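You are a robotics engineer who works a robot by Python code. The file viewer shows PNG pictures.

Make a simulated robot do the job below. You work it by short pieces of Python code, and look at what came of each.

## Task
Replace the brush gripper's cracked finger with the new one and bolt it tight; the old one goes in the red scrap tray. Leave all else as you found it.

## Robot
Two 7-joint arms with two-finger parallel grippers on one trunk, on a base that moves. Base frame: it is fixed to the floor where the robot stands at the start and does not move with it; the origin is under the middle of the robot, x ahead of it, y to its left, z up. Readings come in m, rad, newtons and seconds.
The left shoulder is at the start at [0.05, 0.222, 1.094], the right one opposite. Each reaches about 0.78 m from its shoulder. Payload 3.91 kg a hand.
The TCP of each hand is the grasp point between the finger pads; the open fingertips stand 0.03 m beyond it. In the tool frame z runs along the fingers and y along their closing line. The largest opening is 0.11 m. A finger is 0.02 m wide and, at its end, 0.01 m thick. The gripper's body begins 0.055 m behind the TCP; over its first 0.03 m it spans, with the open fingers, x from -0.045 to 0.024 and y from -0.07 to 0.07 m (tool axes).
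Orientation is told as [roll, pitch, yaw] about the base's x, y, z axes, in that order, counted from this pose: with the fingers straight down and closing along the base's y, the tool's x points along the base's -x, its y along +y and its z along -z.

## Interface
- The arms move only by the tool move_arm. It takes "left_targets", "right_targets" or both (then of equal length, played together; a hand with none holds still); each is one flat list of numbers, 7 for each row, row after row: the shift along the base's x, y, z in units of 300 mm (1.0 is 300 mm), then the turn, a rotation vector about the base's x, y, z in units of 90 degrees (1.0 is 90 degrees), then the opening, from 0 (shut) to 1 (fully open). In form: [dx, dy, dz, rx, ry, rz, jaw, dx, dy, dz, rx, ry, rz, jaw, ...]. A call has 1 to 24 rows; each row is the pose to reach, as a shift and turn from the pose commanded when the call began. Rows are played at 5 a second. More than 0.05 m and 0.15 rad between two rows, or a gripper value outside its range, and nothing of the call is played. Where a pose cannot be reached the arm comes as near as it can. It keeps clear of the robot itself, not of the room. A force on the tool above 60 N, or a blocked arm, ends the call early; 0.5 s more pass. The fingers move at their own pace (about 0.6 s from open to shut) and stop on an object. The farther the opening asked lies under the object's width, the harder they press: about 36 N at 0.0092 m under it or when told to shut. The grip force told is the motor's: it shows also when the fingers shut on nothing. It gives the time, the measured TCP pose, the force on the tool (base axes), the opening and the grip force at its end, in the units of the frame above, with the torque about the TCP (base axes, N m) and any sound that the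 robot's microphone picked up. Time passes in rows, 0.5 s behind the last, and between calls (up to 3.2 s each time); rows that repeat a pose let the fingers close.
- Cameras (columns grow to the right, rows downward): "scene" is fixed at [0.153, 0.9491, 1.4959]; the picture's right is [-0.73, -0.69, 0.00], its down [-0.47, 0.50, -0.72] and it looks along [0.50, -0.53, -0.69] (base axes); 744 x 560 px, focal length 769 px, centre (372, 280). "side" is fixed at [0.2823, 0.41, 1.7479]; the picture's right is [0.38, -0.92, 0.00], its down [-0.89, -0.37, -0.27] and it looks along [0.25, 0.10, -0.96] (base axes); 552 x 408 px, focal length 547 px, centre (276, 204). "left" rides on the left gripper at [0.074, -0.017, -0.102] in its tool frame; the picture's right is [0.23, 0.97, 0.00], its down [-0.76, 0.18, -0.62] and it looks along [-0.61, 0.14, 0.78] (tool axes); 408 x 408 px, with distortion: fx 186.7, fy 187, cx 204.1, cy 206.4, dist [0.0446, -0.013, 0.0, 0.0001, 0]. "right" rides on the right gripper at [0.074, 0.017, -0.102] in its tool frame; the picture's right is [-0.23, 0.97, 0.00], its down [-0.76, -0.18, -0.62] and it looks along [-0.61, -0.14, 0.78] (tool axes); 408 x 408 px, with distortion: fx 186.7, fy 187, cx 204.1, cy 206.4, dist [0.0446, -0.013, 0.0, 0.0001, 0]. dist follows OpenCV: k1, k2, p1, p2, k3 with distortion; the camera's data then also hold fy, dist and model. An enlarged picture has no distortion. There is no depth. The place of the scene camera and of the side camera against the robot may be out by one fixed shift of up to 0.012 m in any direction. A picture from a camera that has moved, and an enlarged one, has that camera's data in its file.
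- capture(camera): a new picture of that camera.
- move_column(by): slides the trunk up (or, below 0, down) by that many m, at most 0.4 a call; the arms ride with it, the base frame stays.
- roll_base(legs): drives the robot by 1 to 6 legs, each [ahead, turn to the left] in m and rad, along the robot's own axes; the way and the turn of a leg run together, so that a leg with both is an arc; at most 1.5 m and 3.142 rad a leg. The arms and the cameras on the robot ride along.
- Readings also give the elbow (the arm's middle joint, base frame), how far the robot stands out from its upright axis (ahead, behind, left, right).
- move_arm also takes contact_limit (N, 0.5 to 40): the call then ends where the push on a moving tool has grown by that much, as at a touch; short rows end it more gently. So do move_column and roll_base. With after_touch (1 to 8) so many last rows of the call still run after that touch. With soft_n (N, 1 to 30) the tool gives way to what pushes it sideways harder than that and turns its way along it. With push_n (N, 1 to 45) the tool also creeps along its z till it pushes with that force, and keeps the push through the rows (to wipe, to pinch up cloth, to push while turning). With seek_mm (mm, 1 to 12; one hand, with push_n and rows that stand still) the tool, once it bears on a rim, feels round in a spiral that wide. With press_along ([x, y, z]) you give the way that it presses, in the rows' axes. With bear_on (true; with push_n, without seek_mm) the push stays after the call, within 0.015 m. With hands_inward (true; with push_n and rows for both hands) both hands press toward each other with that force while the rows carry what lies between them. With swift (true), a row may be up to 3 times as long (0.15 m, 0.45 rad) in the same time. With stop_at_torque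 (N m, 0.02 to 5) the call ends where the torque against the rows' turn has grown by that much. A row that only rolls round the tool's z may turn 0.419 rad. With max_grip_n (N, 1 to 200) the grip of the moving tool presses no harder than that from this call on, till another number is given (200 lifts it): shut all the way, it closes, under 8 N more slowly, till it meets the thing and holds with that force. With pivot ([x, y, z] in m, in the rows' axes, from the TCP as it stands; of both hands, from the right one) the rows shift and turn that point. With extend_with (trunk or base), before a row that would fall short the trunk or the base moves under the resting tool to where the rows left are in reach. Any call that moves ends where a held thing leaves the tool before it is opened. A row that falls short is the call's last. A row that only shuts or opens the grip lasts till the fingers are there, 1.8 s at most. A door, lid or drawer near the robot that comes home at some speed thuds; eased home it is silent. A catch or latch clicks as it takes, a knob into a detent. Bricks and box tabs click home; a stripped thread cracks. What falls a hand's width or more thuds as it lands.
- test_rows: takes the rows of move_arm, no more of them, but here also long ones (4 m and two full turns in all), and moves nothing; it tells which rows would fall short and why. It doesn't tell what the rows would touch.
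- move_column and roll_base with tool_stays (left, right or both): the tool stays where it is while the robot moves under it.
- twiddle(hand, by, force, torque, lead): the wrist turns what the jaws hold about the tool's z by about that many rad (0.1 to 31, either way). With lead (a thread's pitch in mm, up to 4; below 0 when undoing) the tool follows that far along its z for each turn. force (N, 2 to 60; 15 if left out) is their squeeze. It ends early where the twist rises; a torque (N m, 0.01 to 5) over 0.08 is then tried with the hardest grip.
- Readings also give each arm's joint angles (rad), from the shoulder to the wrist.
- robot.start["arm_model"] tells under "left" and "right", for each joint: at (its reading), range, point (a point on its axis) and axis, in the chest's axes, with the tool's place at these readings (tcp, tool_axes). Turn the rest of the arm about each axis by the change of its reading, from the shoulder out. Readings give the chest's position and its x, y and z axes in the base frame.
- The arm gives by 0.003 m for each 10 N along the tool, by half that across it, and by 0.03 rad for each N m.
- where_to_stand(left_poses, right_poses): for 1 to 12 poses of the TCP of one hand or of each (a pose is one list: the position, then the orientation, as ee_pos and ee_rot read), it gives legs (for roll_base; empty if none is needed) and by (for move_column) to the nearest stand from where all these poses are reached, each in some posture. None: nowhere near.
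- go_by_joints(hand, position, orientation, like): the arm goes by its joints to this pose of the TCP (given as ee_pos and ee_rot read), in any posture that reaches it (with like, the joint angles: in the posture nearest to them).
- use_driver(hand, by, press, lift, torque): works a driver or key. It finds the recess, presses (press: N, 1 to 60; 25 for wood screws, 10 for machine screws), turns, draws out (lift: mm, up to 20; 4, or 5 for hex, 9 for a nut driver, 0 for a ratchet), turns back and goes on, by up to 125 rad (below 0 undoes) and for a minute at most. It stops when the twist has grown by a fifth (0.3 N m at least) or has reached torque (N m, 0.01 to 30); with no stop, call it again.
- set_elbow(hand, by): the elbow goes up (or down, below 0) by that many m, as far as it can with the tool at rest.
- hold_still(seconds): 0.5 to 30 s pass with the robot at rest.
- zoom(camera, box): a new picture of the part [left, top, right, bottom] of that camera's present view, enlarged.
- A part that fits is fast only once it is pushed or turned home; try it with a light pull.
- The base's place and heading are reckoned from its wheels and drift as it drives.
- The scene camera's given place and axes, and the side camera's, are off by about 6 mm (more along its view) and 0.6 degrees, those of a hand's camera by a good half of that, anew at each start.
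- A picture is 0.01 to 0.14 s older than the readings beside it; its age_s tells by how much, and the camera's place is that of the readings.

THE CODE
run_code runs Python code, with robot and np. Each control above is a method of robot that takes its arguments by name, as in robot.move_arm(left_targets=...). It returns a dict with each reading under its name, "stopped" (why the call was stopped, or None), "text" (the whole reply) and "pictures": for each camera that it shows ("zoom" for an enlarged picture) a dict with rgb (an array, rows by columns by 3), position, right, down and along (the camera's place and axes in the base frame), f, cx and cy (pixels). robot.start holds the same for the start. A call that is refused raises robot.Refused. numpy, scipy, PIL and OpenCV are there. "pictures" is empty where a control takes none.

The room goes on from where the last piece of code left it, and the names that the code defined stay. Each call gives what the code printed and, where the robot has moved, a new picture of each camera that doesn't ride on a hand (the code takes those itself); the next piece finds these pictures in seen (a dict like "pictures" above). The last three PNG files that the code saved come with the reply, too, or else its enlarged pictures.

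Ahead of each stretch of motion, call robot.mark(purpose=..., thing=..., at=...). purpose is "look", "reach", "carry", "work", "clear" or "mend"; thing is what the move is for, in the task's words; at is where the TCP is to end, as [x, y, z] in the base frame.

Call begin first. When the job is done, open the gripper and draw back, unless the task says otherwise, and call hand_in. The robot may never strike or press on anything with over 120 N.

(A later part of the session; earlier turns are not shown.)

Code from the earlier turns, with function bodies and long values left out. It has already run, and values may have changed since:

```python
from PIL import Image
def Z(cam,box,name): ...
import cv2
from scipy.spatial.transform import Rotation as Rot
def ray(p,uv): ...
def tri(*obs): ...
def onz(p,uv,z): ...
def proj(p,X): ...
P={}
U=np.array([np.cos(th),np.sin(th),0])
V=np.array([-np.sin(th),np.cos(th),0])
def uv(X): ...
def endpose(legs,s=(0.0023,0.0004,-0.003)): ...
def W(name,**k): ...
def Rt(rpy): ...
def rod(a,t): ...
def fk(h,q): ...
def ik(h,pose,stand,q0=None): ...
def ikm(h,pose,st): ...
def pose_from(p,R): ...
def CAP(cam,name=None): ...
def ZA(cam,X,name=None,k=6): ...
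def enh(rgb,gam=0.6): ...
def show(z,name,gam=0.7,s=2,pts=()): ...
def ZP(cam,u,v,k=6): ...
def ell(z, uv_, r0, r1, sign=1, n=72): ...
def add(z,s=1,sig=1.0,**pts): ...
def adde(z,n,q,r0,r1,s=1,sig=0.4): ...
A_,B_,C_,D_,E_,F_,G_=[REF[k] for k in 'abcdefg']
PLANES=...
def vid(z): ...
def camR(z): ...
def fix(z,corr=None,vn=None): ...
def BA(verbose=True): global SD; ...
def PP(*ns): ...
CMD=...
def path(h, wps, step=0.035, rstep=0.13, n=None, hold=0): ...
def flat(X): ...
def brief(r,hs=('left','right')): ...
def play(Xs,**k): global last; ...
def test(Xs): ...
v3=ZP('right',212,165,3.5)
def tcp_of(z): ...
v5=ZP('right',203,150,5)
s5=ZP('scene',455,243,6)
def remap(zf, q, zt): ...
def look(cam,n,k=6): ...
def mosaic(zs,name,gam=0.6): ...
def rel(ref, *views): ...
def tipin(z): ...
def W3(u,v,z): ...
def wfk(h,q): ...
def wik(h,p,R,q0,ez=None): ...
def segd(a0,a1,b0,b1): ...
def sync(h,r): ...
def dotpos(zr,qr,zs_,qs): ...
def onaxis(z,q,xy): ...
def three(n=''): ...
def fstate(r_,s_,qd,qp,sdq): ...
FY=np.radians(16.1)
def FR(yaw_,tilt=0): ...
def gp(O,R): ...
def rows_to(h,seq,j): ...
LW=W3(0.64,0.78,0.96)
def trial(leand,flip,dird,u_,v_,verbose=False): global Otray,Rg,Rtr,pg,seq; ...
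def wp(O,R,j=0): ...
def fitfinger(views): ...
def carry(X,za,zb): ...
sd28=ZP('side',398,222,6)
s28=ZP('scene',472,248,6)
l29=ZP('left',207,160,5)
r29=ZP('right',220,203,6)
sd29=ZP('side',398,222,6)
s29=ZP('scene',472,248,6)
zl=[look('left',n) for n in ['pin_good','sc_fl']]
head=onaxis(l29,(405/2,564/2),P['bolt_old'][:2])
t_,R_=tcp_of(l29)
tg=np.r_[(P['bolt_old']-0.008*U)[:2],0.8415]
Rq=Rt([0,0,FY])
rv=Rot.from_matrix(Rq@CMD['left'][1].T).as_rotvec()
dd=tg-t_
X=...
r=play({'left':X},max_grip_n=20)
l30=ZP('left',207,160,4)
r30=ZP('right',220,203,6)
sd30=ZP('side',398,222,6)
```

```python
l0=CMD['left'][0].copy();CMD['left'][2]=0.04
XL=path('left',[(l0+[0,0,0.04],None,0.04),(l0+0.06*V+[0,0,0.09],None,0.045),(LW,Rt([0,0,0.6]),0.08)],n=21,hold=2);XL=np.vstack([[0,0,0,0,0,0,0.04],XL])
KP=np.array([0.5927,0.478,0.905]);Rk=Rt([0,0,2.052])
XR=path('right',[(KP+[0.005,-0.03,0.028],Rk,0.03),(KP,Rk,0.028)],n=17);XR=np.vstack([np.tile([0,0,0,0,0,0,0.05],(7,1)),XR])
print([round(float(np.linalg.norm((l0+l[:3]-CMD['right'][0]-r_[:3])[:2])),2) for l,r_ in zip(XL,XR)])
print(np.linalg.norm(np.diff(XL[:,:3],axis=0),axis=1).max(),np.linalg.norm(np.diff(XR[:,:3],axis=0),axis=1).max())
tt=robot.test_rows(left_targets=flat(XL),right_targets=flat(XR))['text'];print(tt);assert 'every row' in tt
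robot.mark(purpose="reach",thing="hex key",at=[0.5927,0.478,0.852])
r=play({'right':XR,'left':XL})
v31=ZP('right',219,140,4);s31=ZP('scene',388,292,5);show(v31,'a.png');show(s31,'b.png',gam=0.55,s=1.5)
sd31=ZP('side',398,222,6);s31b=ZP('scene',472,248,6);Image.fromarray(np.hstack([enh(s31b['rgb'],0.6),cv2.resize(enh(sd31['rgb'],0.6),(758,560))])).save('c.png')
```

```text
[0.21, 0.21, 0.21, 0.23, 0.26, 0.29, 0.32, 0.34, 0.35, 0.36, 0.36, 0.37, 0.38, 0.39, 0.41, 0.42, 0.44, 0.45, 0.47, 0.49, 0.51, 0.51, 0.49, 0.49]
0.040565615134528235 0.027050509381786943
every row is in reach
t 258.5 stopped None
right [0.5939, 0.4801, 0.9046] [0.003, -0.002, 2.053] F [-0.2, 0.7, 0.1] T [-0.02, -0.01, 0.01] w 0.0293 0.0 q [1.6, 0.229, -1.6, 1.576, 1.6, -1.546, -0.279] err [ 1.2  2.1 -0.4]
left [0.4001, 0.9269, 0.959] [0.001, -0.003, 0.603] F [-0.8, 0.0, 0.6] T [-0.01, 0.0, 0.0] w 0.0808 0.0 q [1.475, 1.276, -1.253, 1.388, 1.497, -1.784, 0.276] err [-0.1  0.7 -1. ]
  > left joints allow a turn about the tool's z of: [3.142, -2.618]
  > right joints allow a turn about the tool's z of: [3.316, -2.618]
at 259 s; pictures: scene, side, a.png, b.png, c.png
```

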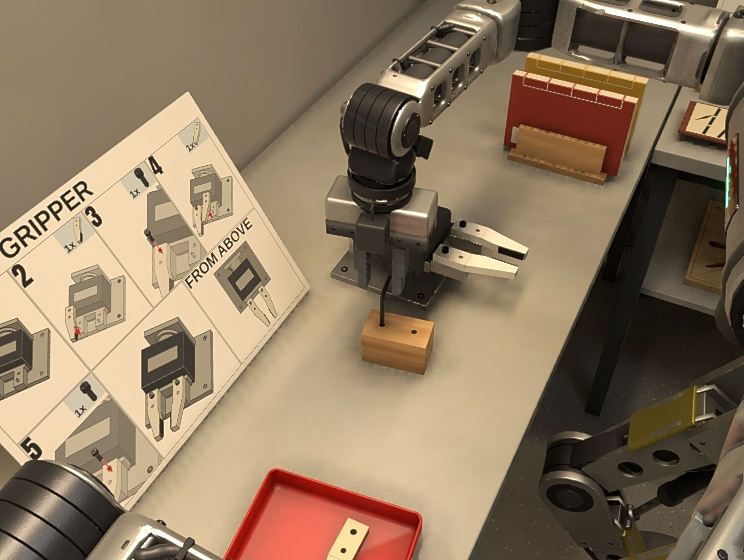

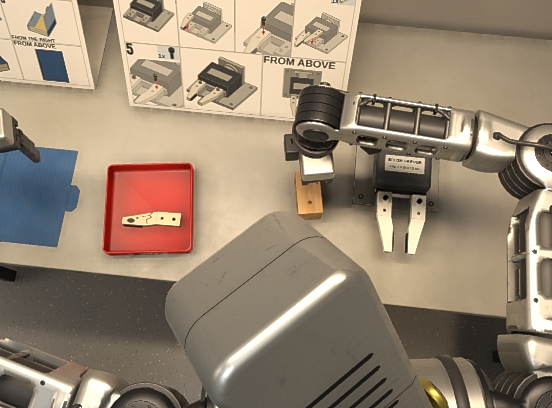

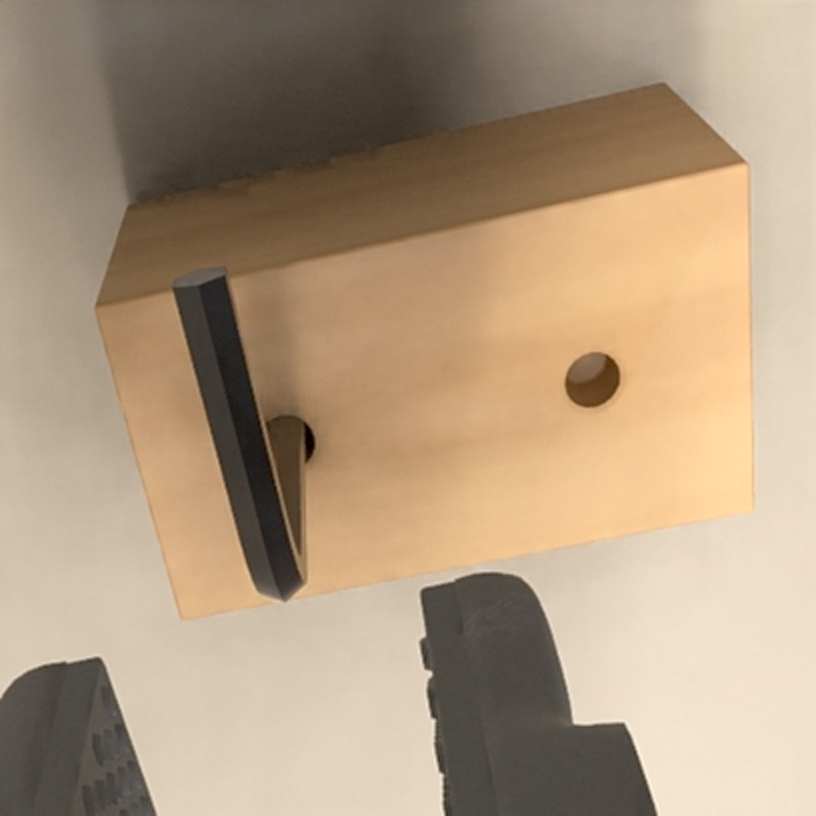

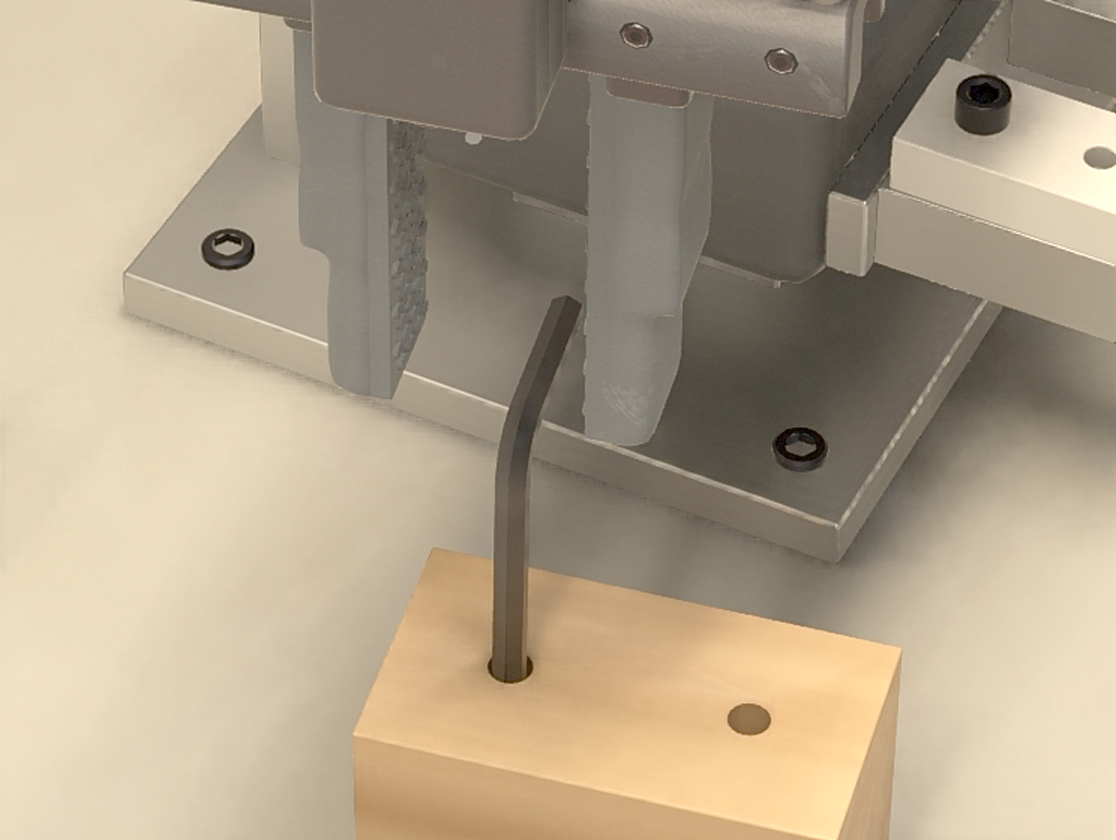

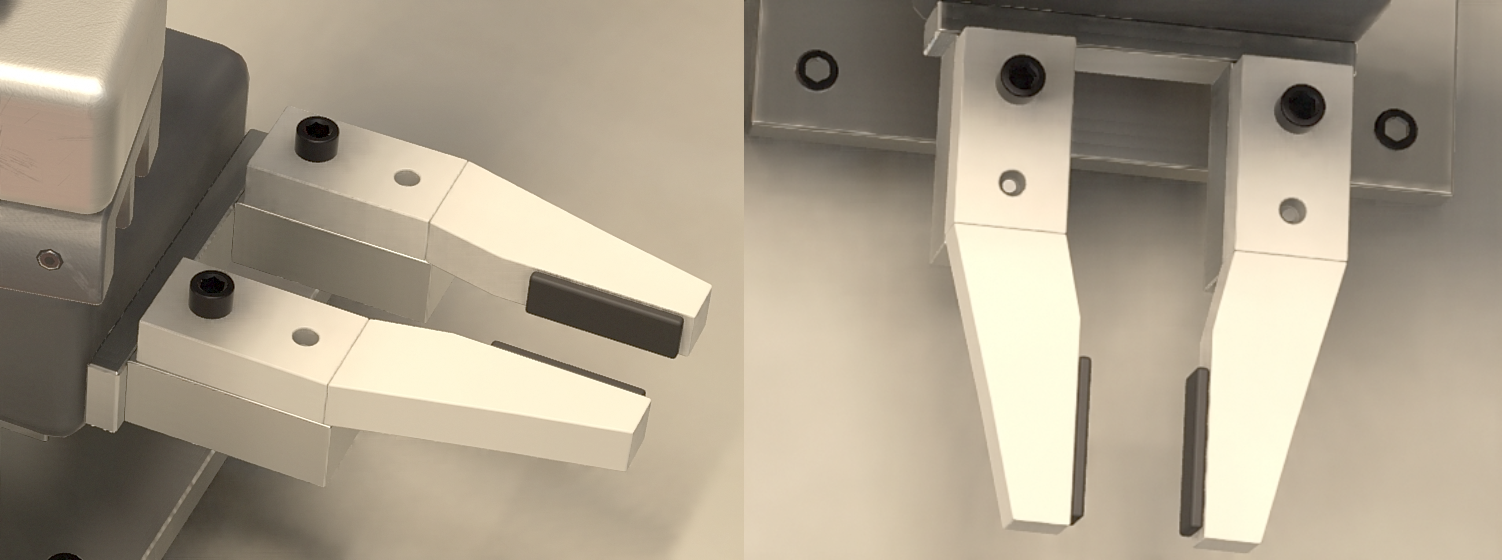

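```python
adde(v31,'hole_free3',(593,380),11,19,s=2);adde(s31,'hole_free3',(749,719),7,20,s=1.5)
add(v31,s=2,hole_key3=(287.5,442),blk2_3=(96,308),blk3_3=(749,163),blk1_3=(182,619),key_end3=(200.5,278));add(s31,s=1.5,hole_key3=(510,667),blk2_3=(433,548),blk3_3=(902,649),blk1_3=(355,734));add(s31,s=1.5,sig=2,key_end3=(567,305))
PLANES[1]+=['hole_key3','hole_free3','blk2_3','blk3_3','blk1_3'];BA(False)
t_,R_=tcp_of(v31);dk=P['key_end3']-P['hole_key3'];print(t_,P['hole_key3'],dk,np.arctan2(dk[1],dk[0])+np.pi,tcp_of(v3)[0])
CMD['right'][0]=t_.copy()
kg=np.r_[P['hole_key3'][:2],0.851]
X=path('right',[(kg+[0,0,0.036],None,0.026),(kg,None,0.018)],step=0.018);X=np.vstack([X,X[-1],X[-1]]);X[-2,6]=0.012;X[-1,6]=0
r=play({'right':X});assert r['right_grip_width']<0.006
robot.mark(purpose="carry",thing="hex key to the new finger's bolt",at=[0.6108,0.338,0.925])
kb=P['bolt_old']+[0.0004,0,0.0006+0.0852+0.007]
X=path('right',[(kg+[0,0,0.03],None,0),(kg+[0,0,0.058],None,0),(kg+[0.004,-0.03,0.084],None,0),(kb+[-0.002,0.017,0.014],None,0),(kb,None,0)],step=0.017)
print(len(X),X[:6,:3])
r=play({'right':X})
v32=ZP('right',203,150,5);s32=ZP('scene',455,243,6)
show(v32,'a.png',gam=0.45);show(s32,'b.png',gam=0.5,s=1.5)
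```

```text
hole_free3 [592.5547 379.9077] (25.9, 29.3, 44, 0.04)
hole_free3 [749.1795 719.4809] (21.4, 29.2, 93, 0.07)
[0.5935 0.4785 0.9044] [0.5936 0.4771 0.8096] [ 0.0162 -0.031   0.0485] 2.053675829302902 [0.593  0.4787 0.8509]
t 260.8 stopped None
right [0.5934, 0.476, 0.8515] [0.005, -0.002, 2.053] F [0.2, -0.8, 0.1] T [0.0, 0.0, 0.0] w 0.0042 36.1 q [1.517, 0.229, -1.674, 1.566, 1.52, -1.454, -0.283] err [-0.2 -1.1  0.5]
  > right joints allow a turn about the tool's z of: [3.316, -2.618]
15 [[ 0.      0.      0.0064]
 [ 0.      0.      0.0191]
 [ 0.      0.      0.0351]
 [ 0.      0.      0.0517]
 [ 0.0003 -0.0024  0.0653]
 [ 0.0021 -0.0153  0.0778]]
t 264.3 stopped None
right [0.6134, 0.336, 0.9264] [0.005, 0.0, 2.053] F [-0.1, 0.3, -0.5] T [0.02, 0.02, 0.02] w 0.0042 36.0 q [1.649, 0.716, -1.581, 2.002, 1.644, -1.583, -0.34] err [ 2.1 -2.   0.6]
  > right joints allow a turn about the tool's z of: [3.316, -2.618]
at 264 s; pictures: scene, side, a.png, b.png
```

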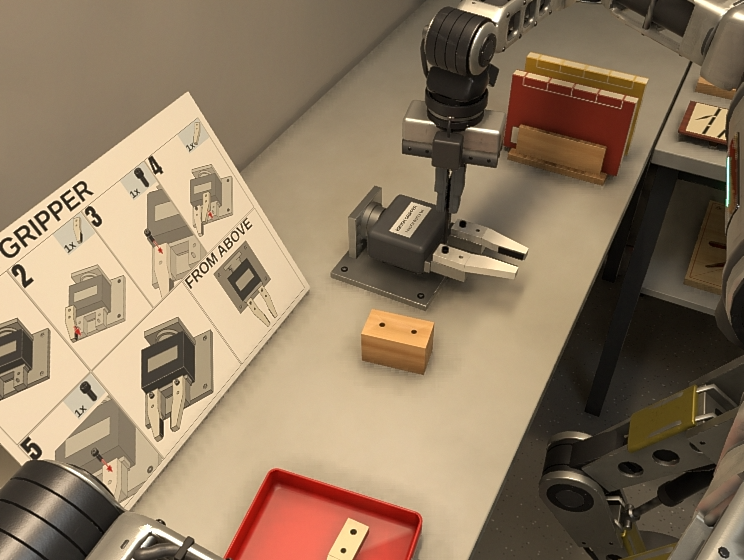

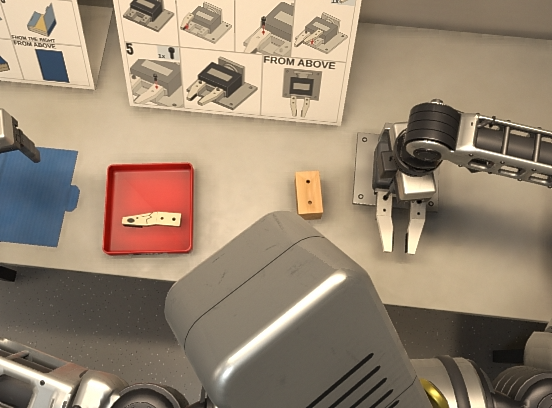

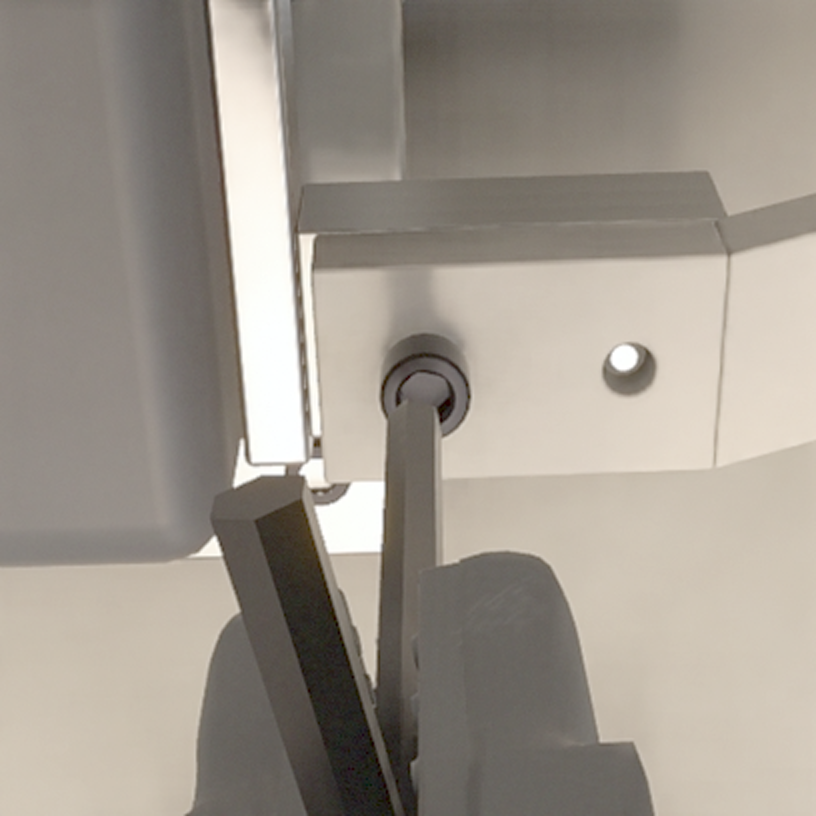

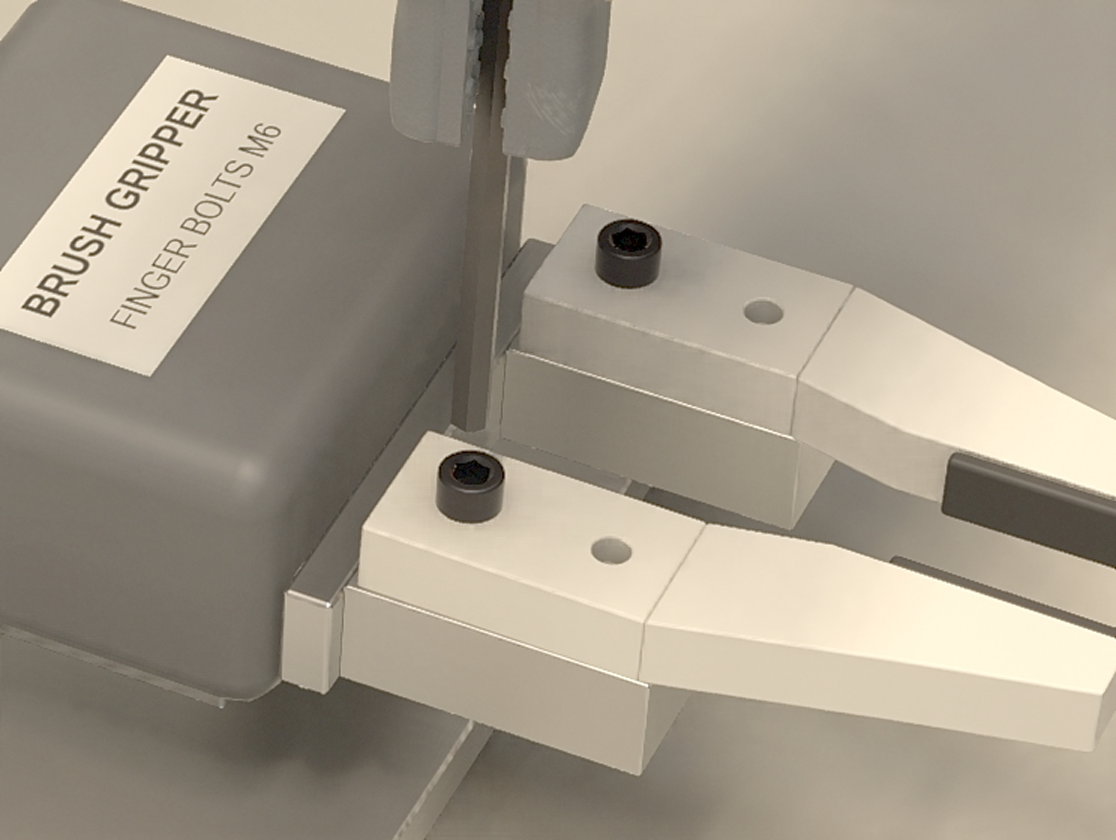

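```python
P['bolt_now']=P['bolt_old']+[0,0,0.0006]
d_,res=rel('bolt_now',(v32,np.array((425.5,395.5))/2,np.array((413.7,421))/2),(s32,np.array((471,471))/1.5,np.array((468.7,420.5))/1.5));print(d_*1000,res)
tg=CMD['right'][0]-d_+[0,0,0.0045]
robot.mark(purpose="work",thing="new finger's bolt (tighten with hex key)",at=[0.6108,0.338,0.916])
r=play({'right':path('right',[(tg,None,0)],n=2)})
r=robot.use_driver(hand='right',by=10,press=10,lift=5,torque=0.55);last=r
CMD['right']=[np.array(r['right_ee_pos']),Rt(r['right_ee_rot']),0]
brief(r,['right'])
v33=ZP('right',203,150,5);s33=ZP('scene',455,243,6);sd33=ZP('side',398,222,6)
show(v33,'a.png',gam=0.45);show(s33,'b.png',gam=0.5,s=1.5);show(sd33,'c.png',s=1.5)
```

```text
[ 1.4226 -0.4095  8.502 ] [0.0, 0.0]
t 264.9 stopped None
right [0.6108, 0.3375, 0.9236] [0.005, 0.0, 2.053] F [-0.8, 0.0, -0.6] T [0.02, 0.0, -0.01] w 0.0042 36.4 q [1.642, 0.714, -1.587, 2.007, 1.635, -1.576, -0.332] err [ 1.  -0.9  1.8]
  > right joints allow a turn about the tool's z of: [3.316, -2.618]
t 305.5 stopped the grip bears no more twist
right [0.6097, 0.3386, 0.9137] [0.006, 0.019, 0.807] F [0.3, 1.8, -0.2] T [0.01, -0.06, 0.11] w 0.0043 35.7 q [1.461, 0.695, -1.405, 1.991, 1.553, -1.7, 0.913] err [0. 0. 0.]
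  > turned: 1.693
  > stopped: the grip bears no more twist
at 305 s; pictures: scene, side, a.png, b.png, c.png
```

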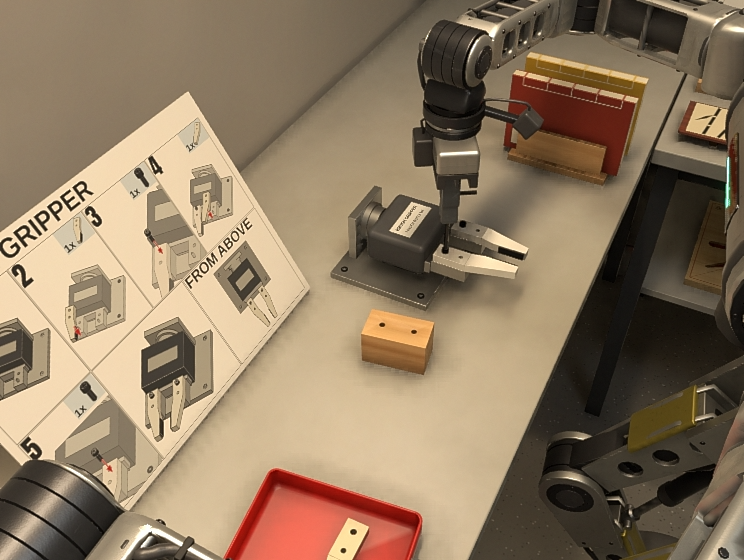

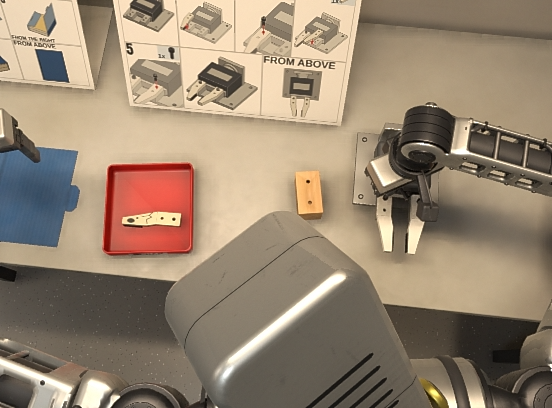

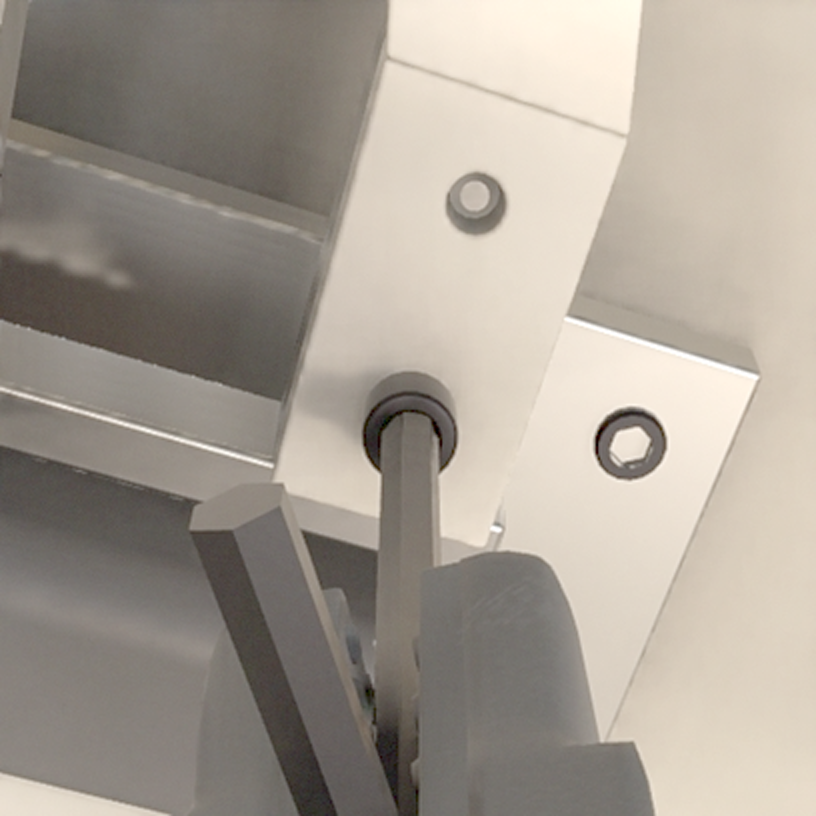

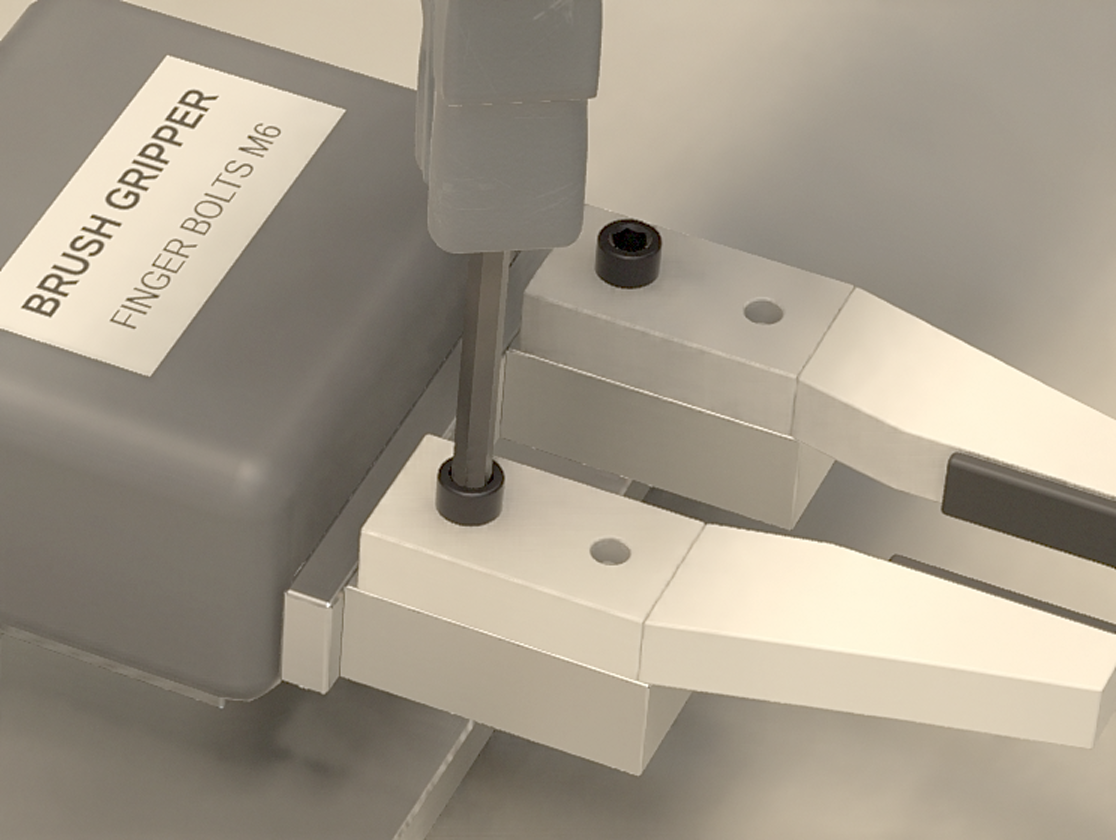

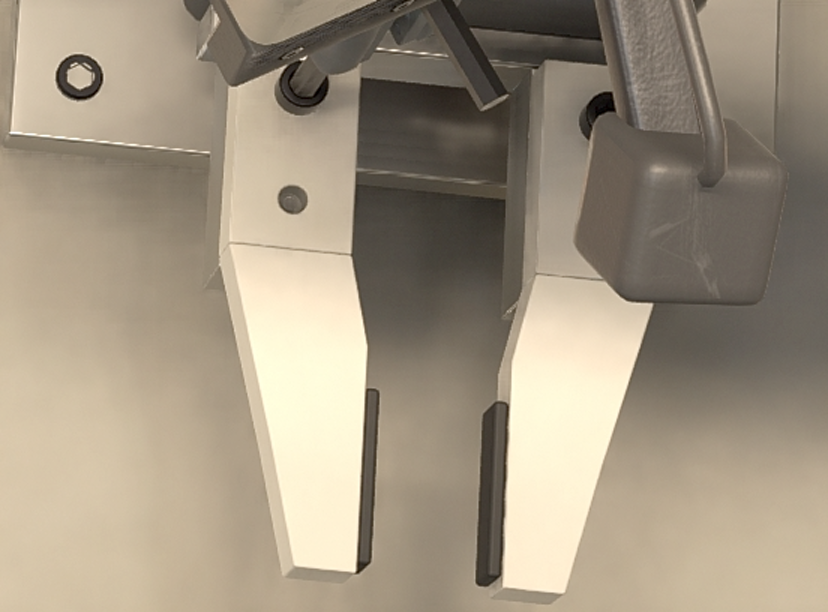

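```python
def keyang(sd):
    G=sd['rgb'].astype(float).mean(2);return G
piv=[float(v) for v in np.r_[P['bolt_old'][:2],0.830]-CMD['right'][0]];print(piv)
ims=[enh(sd33['rgb'],0.7)[:120,160:400]];ims2=[enh(v33['rgb'],0.45)]
for k in range(3):
    r=play({'right':np.array([[0,0,-0.0006 if k==0 else 0,0,0,-0.05,0]]*1)},pivot=piv)
    sd=ZP('side',398,222,6);v=ZP('right',203,150,5);ims.append(enh(sd['rgb'],0.7)[:120,160:400]);ims2.append(enh(v['rgb'],0.45))
    if r['right_grip_width']>0.0056 or r['right_ft_torque'][2]>0.6: break
Image.fromarray(cv2.resize(np.vstack(ims),None,fx=2.5,fy=2.5,interpolation=cv2.INTER_CUBIC)).save('a.png');Image.fromarray(np.hstack(ims2)).save('b.png')
```

```text
[0.0011692213173550847, -0.0006204109758025655, -0.0837]
t 306.0 stopped None
right [0.6097, 0.3387, 0.9137] [0.007, 0.019, 0.76] F [0.6, 0.0, 2.2] T [-0.04, 0.12, 0.26] w 0.0049 35.8 q [1.459, 0.695, -1.403, 1.991, 1.552, -1.698, 0.958] err [0.  0.1 0.6]
  > right joints allow a turn about the tool's z of: [1.92, -3.84]
t 306.5 stopped None
right [0.6106, 0.3383, 0.9144] [0.012, 0.025, 0.713] F [-3.1, -0.4, 1.5] T [-0.02, 0.17, 0.33] w 0.0049 36.4 q [1.456, 0.696, -1.4, 1.984, 1.557, -1.698, 0.998] err [ 0.9 -0.3  1.3]
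  > right joints allow a turn about the tool's z of: [1.92, -4.014]
t 307.1 stopped None
right [0.6107, 0.3383, 0.9144] [0.011, 0.024, 0.658] F [-2.2, -0.3, 1.8] T [0.02, 0.21, 0.38] w 0.005 35.3 q [1.454, 0.696, -1.398, 1.984, 1.557, -1.698, 1.051] err [ 1.  -0.3  1.3]
  > right joints allow a turn about the tool's z of: [1.92, -4.014]
at 307 s; pictures: scene, side, a.png, b.png
```

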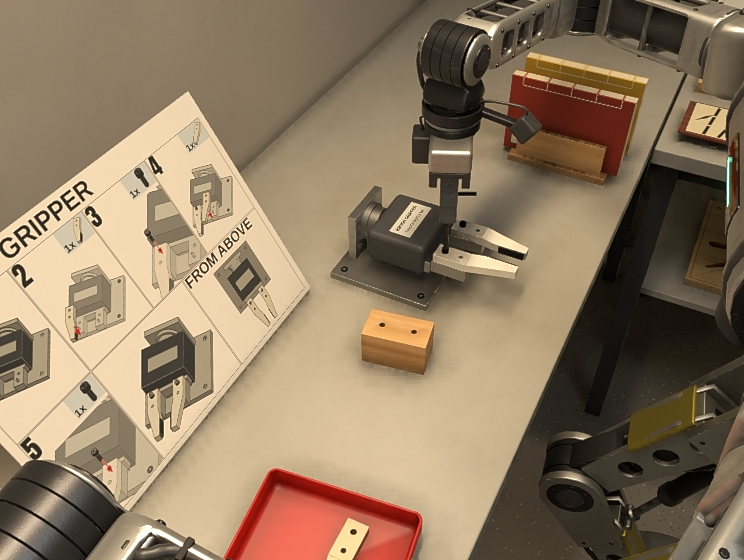

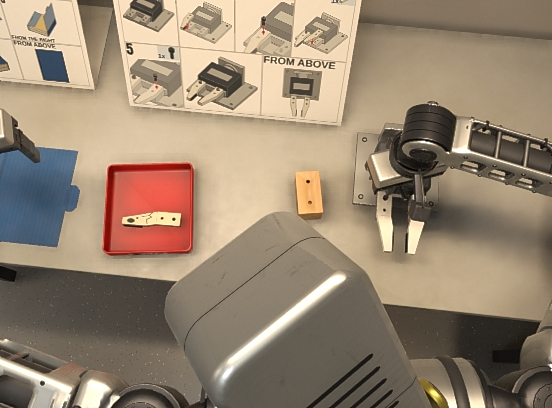

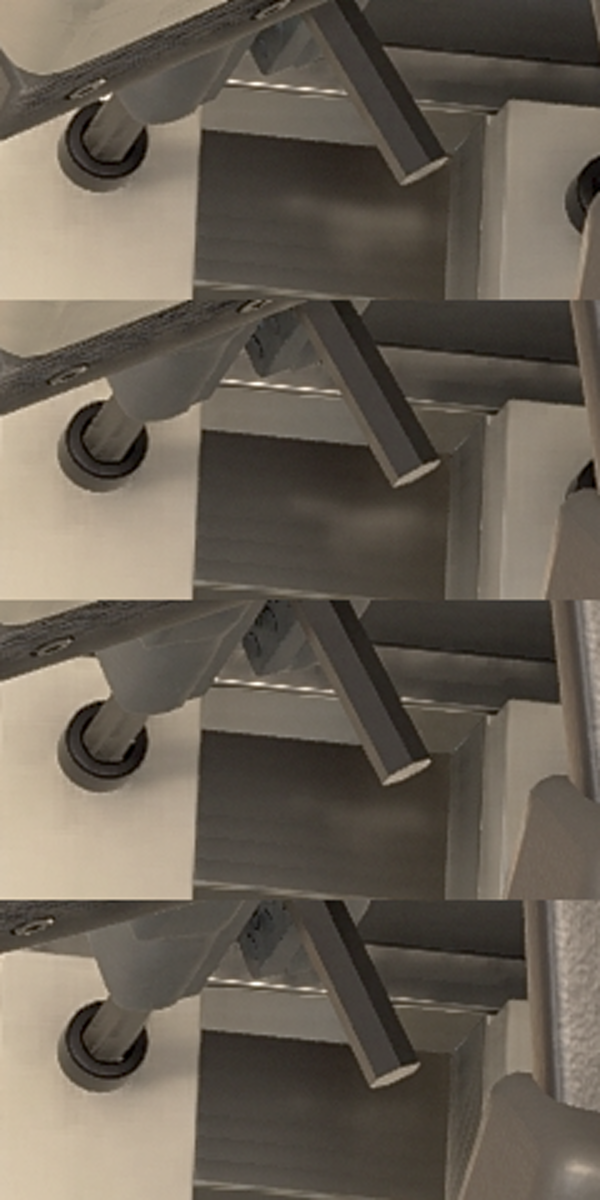

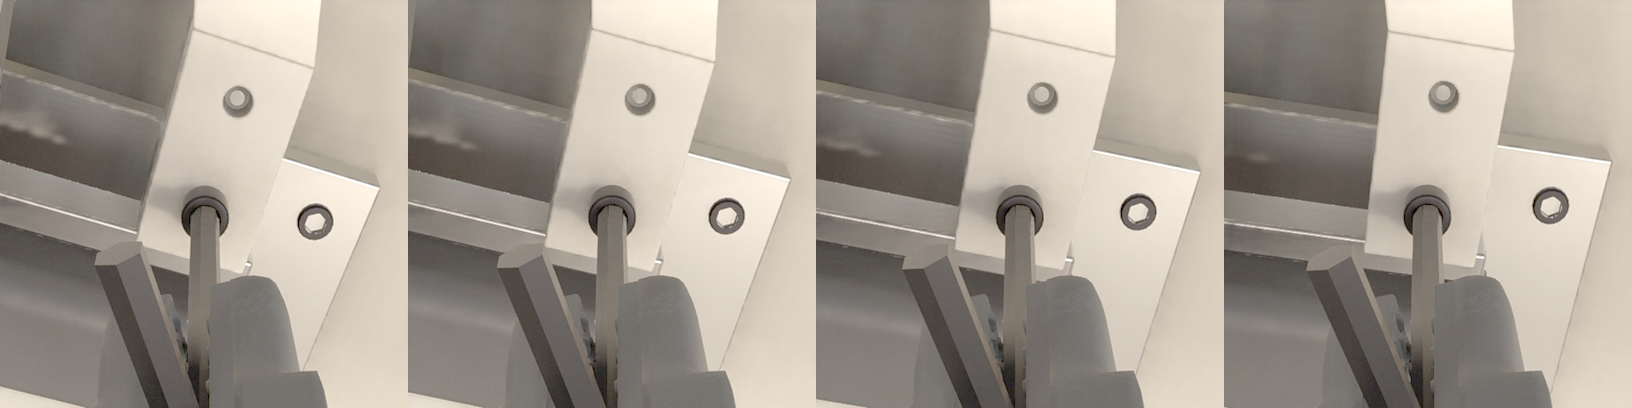

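```python
ims=ims[-1:];ims2=ims2[-1:];tq=0.38
for k in range(3):
    r=play({'right':np.array([[0,0,-0.0005 if k==0 else 0,0,0,-0.06,0]])},pivot=piv)
    sd=ZP('side',398,222,6);v=ZP('right',203,150,5);ims.append(enh(sd['rgb'],0.7)[:120,160:400]);ims2.append(enh(v['rgb'],0.45))
    if r['right_grip_width']>0.0058 or r['right_ft_torque'][2]>0.6 or r['right_ft_torque'][2]<tq-0.05: break
    tq=max(tq,r['right_ft_torque'][2])
Image.fromarray(cv2.resize(np.vstack(ims),None,fx=2.5,fy=2.5,interpolation=cv2.INTER_CUBIC)).save('a.png');Image.fromarray(np.hstack(ims2)).save('b.png')
```

```text
t 307.7 stopped None
right [0.6106, 0.3385, 0.9144] [0.014, 0.024, 0.598] F [-0.6, -0.8, 2.7] T [-0.01, 0.23, 0.36] w 0.0047 35.7 q [1.452, 0.696, -1.395, 1.984, 1.557, -1.698, 1.112] err [ 0.9 -0.1  1.8]
  > right joints allow a turn about the tool's z of: [1.745, -4.014]
t 308.2 stopped None
right [0.6103, 0.3387, 0.9145] [0.012, 0.018, 0.538] F [-0.4, -0.9, 2.4] T [0.17, 0.21, 0.39] w 0.0054 35.7 q [1.45, 0.698, -1.393, 1.991, 1.55, -1.696, 1.175] err [0.6 0.1 1.9]
  > right joints allow a turn about the tool's z of: [1.745, -4.189]
t 308.8 stopped None
right [0.6102, 0.3388, 0.9145] [0.011, 0.017, 0.475] F [-0.2, -1.1, 3.0] T [0.19, 0.23, 0.39] w 0.0058 35.9 q [1.449, 0.698, -1.391, 1.993, 1.548, -1.696, 1.239] err [0.5 0.2 1.9]
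  > right joints allow a turn about the tool's z of: [1.745, -4.189]
at 309 s; pictures: scene, side, a.png, b.png
```

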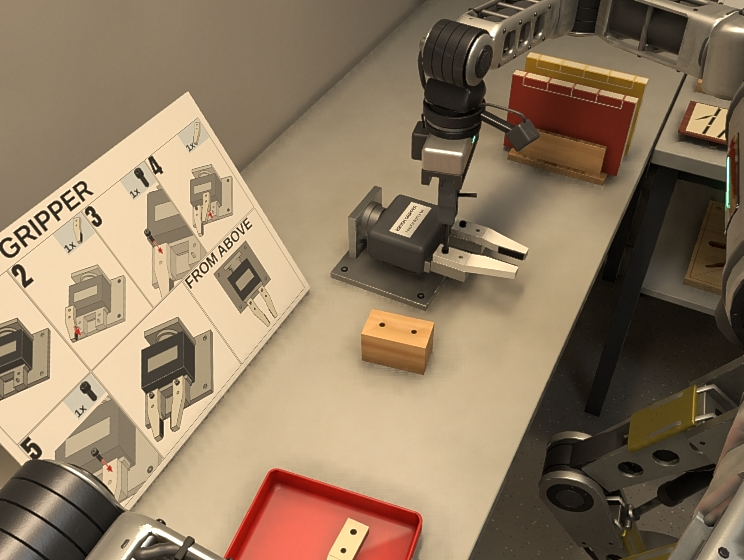

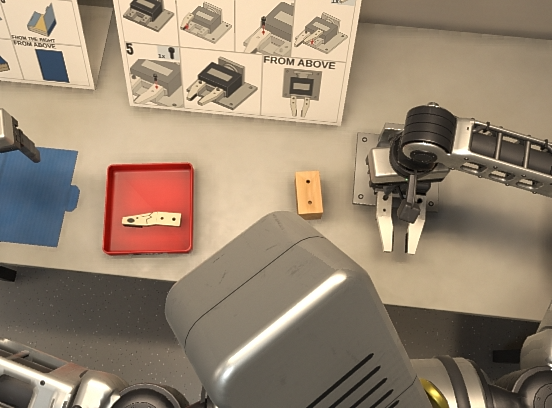

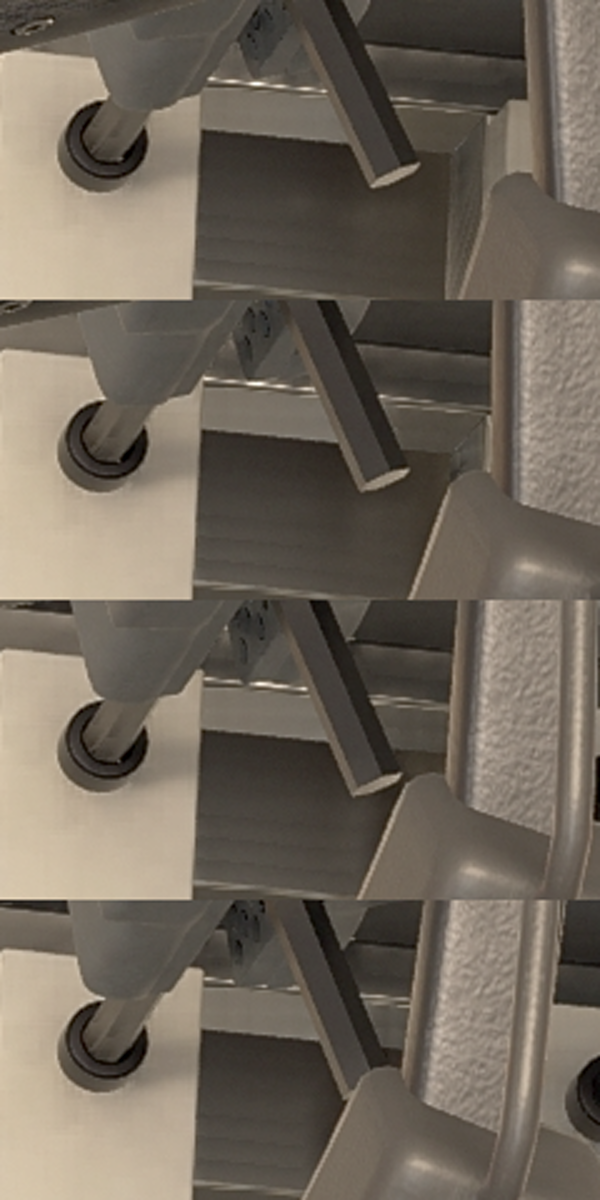

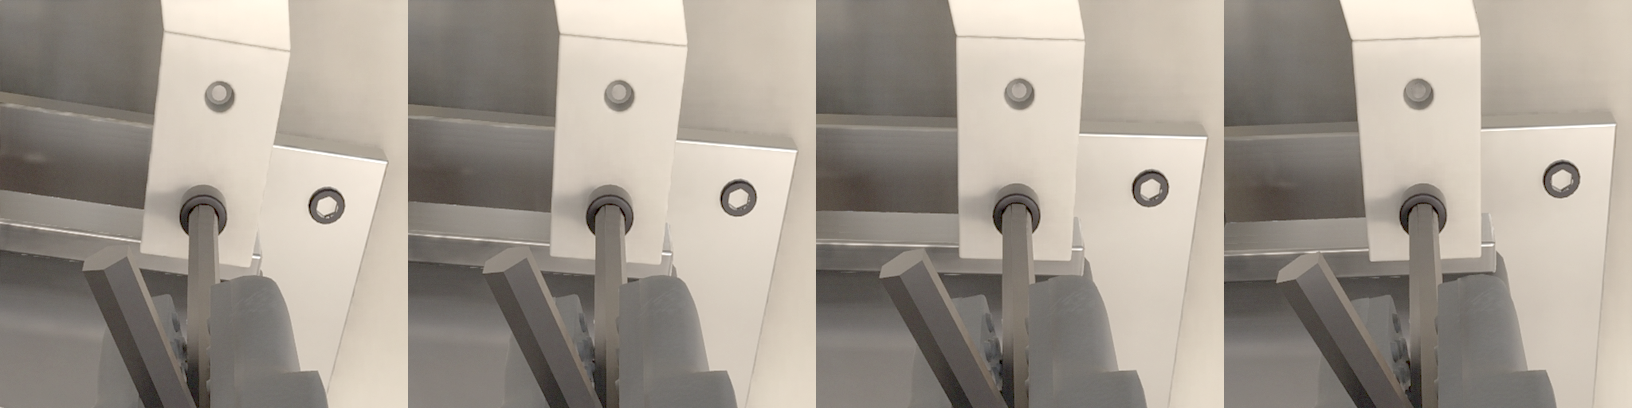

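```python
Rn_=Rt([0.004,0.006,0.72]);rv=Rot.from_matrix(Rn_@Rt(last['right_ee_rot']).T).as_rotvec();print(rv)
r=play({'right':np.array([[0,0,0.0005,*(rv/2),0],[0,0,0.001,*rv,0]])},pivot=piv)
v34=ZP('right',203,165,4);s34=ZP('scene',455,225,5);sd34=ZP('side',398,212,6)
show(v34,'a.png',gam=0.45);show(s34,'b.png',gam=0.5,s=1.5);show(sd34,'c.png',s=1.5)
```

```text
[ 0.0004 -0.0131  0.2451]
t 309.6 stopped None
right [0.6089, 0.3385, 0.9138] [-0.003, 0.001, 0.707] F [-0.3, 1.2, 0.1] T [0.04, 0.02, 0.01] w 0.0041 36.2 q [1.45, 0.698, -1.393, 2.009, 1.531, -1.703, 1.019] err [-0.8 -0.1  0.2]
  > right joints allow a turn about the tool's z of: [1.92, -4.014]
at 310 s; pictures: scene, side, a.png, b.png, c.png
```

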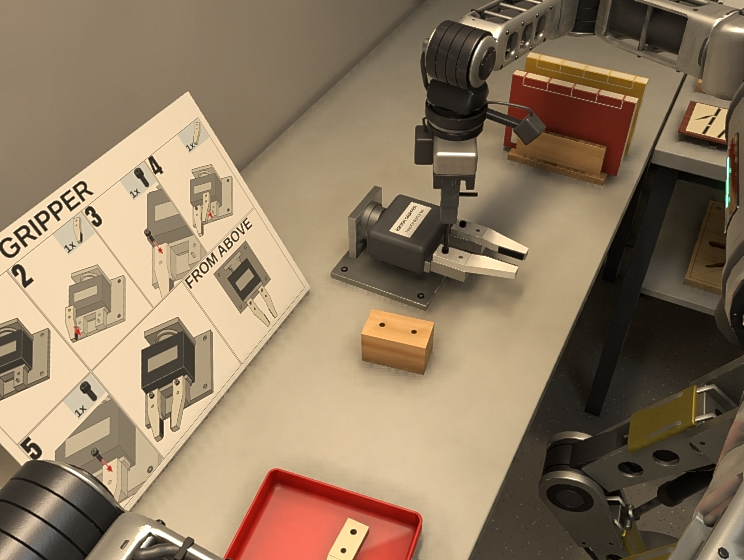

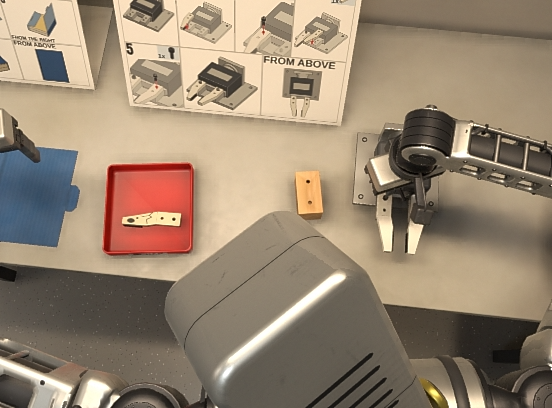

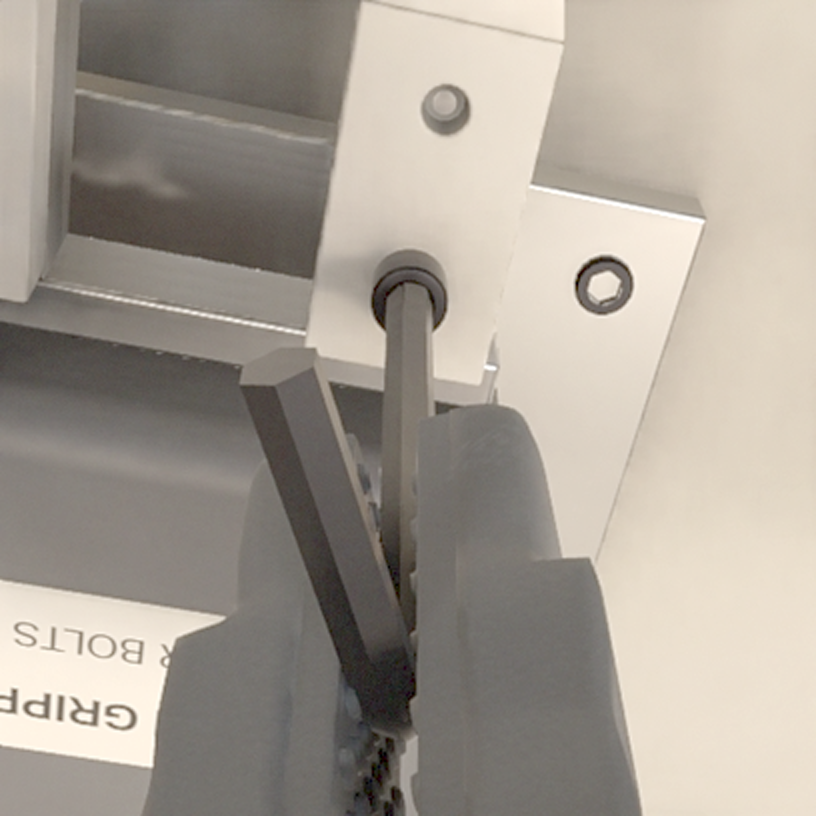

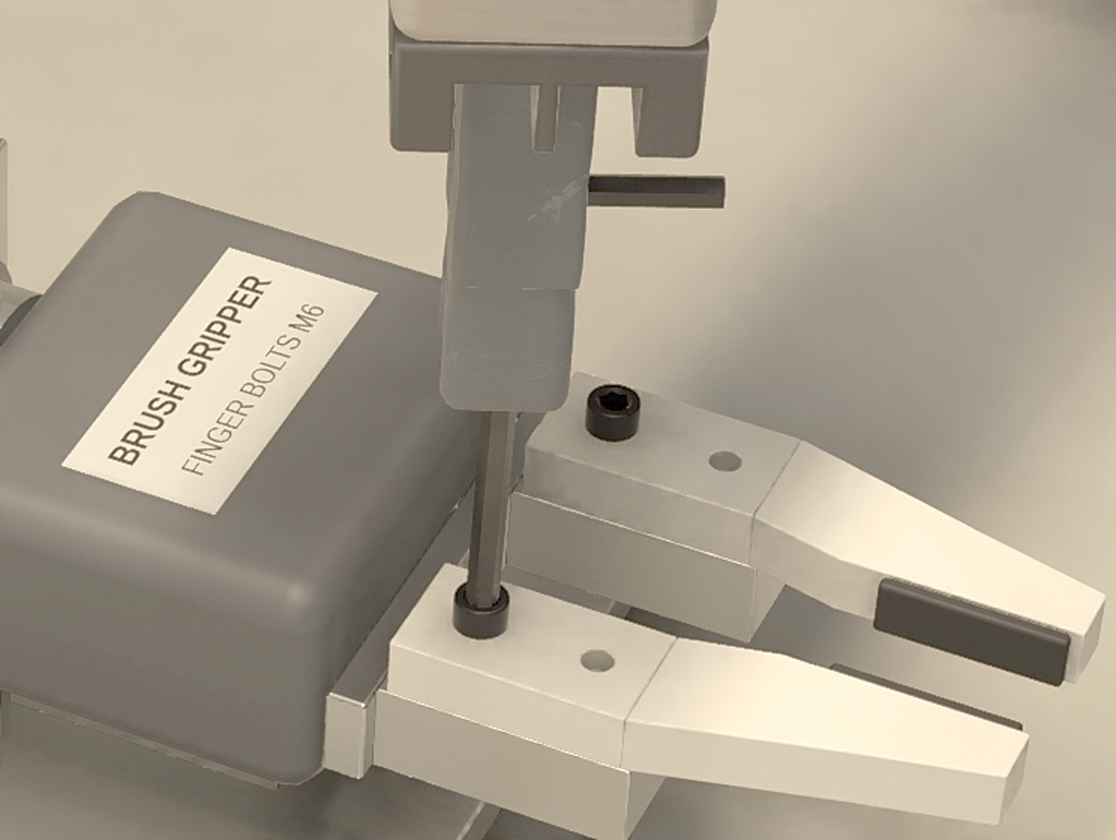

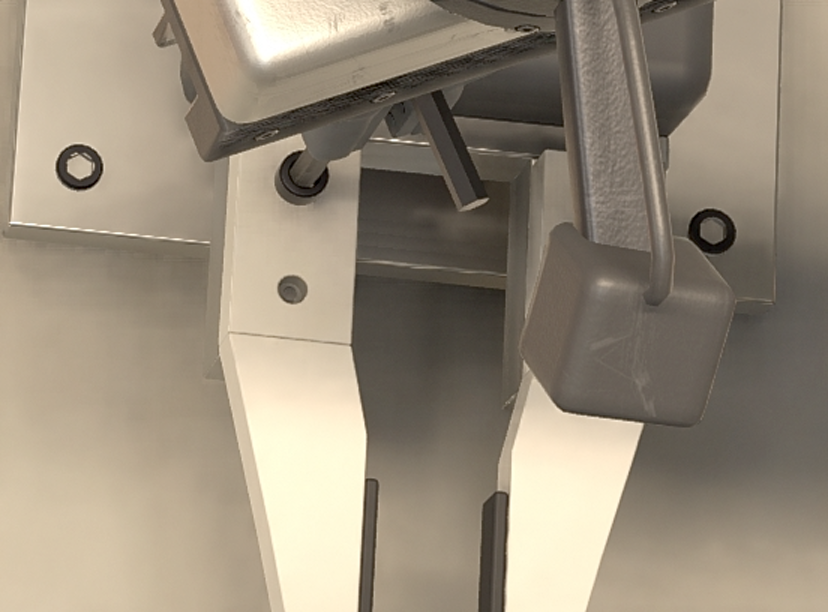

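```python
def rect(z,C,half=0.007,n=420):
    fz=fix(z);g_=np.linspace(-half,half,n);Xw=C+g_[None,:,None]*np.array([1,0,0])-g_[:,None,None]*np.array([0,1,0])
    v=Xw-fz['position'];zz=v@fz['along'];mx=(fz['cx']+fz['f']*(v@fz['right'])/zz-0.5).astype(np.float32);my=(fz['cy']+fz['f']*(v@fz['down'])/zz-0.5).astype(np.float32)
    im=cv2.remap(z['rgb'],mx,my,cv2.INTER_CUBIC).astype(float);return (np.clip(im/90,0,1)**0.55*255).astype(np.uint8)
C=P['bolt_old']
Image.fromarray(np.vstack([np.hstack([rect(z,C) for z in (A_,B_,s5,v5)]),np.hstack([rect(z,C) for z in (s33,v33,s34,v34)])])).save('a.png')
```

```text
at 310 s; pictures: a.png
```

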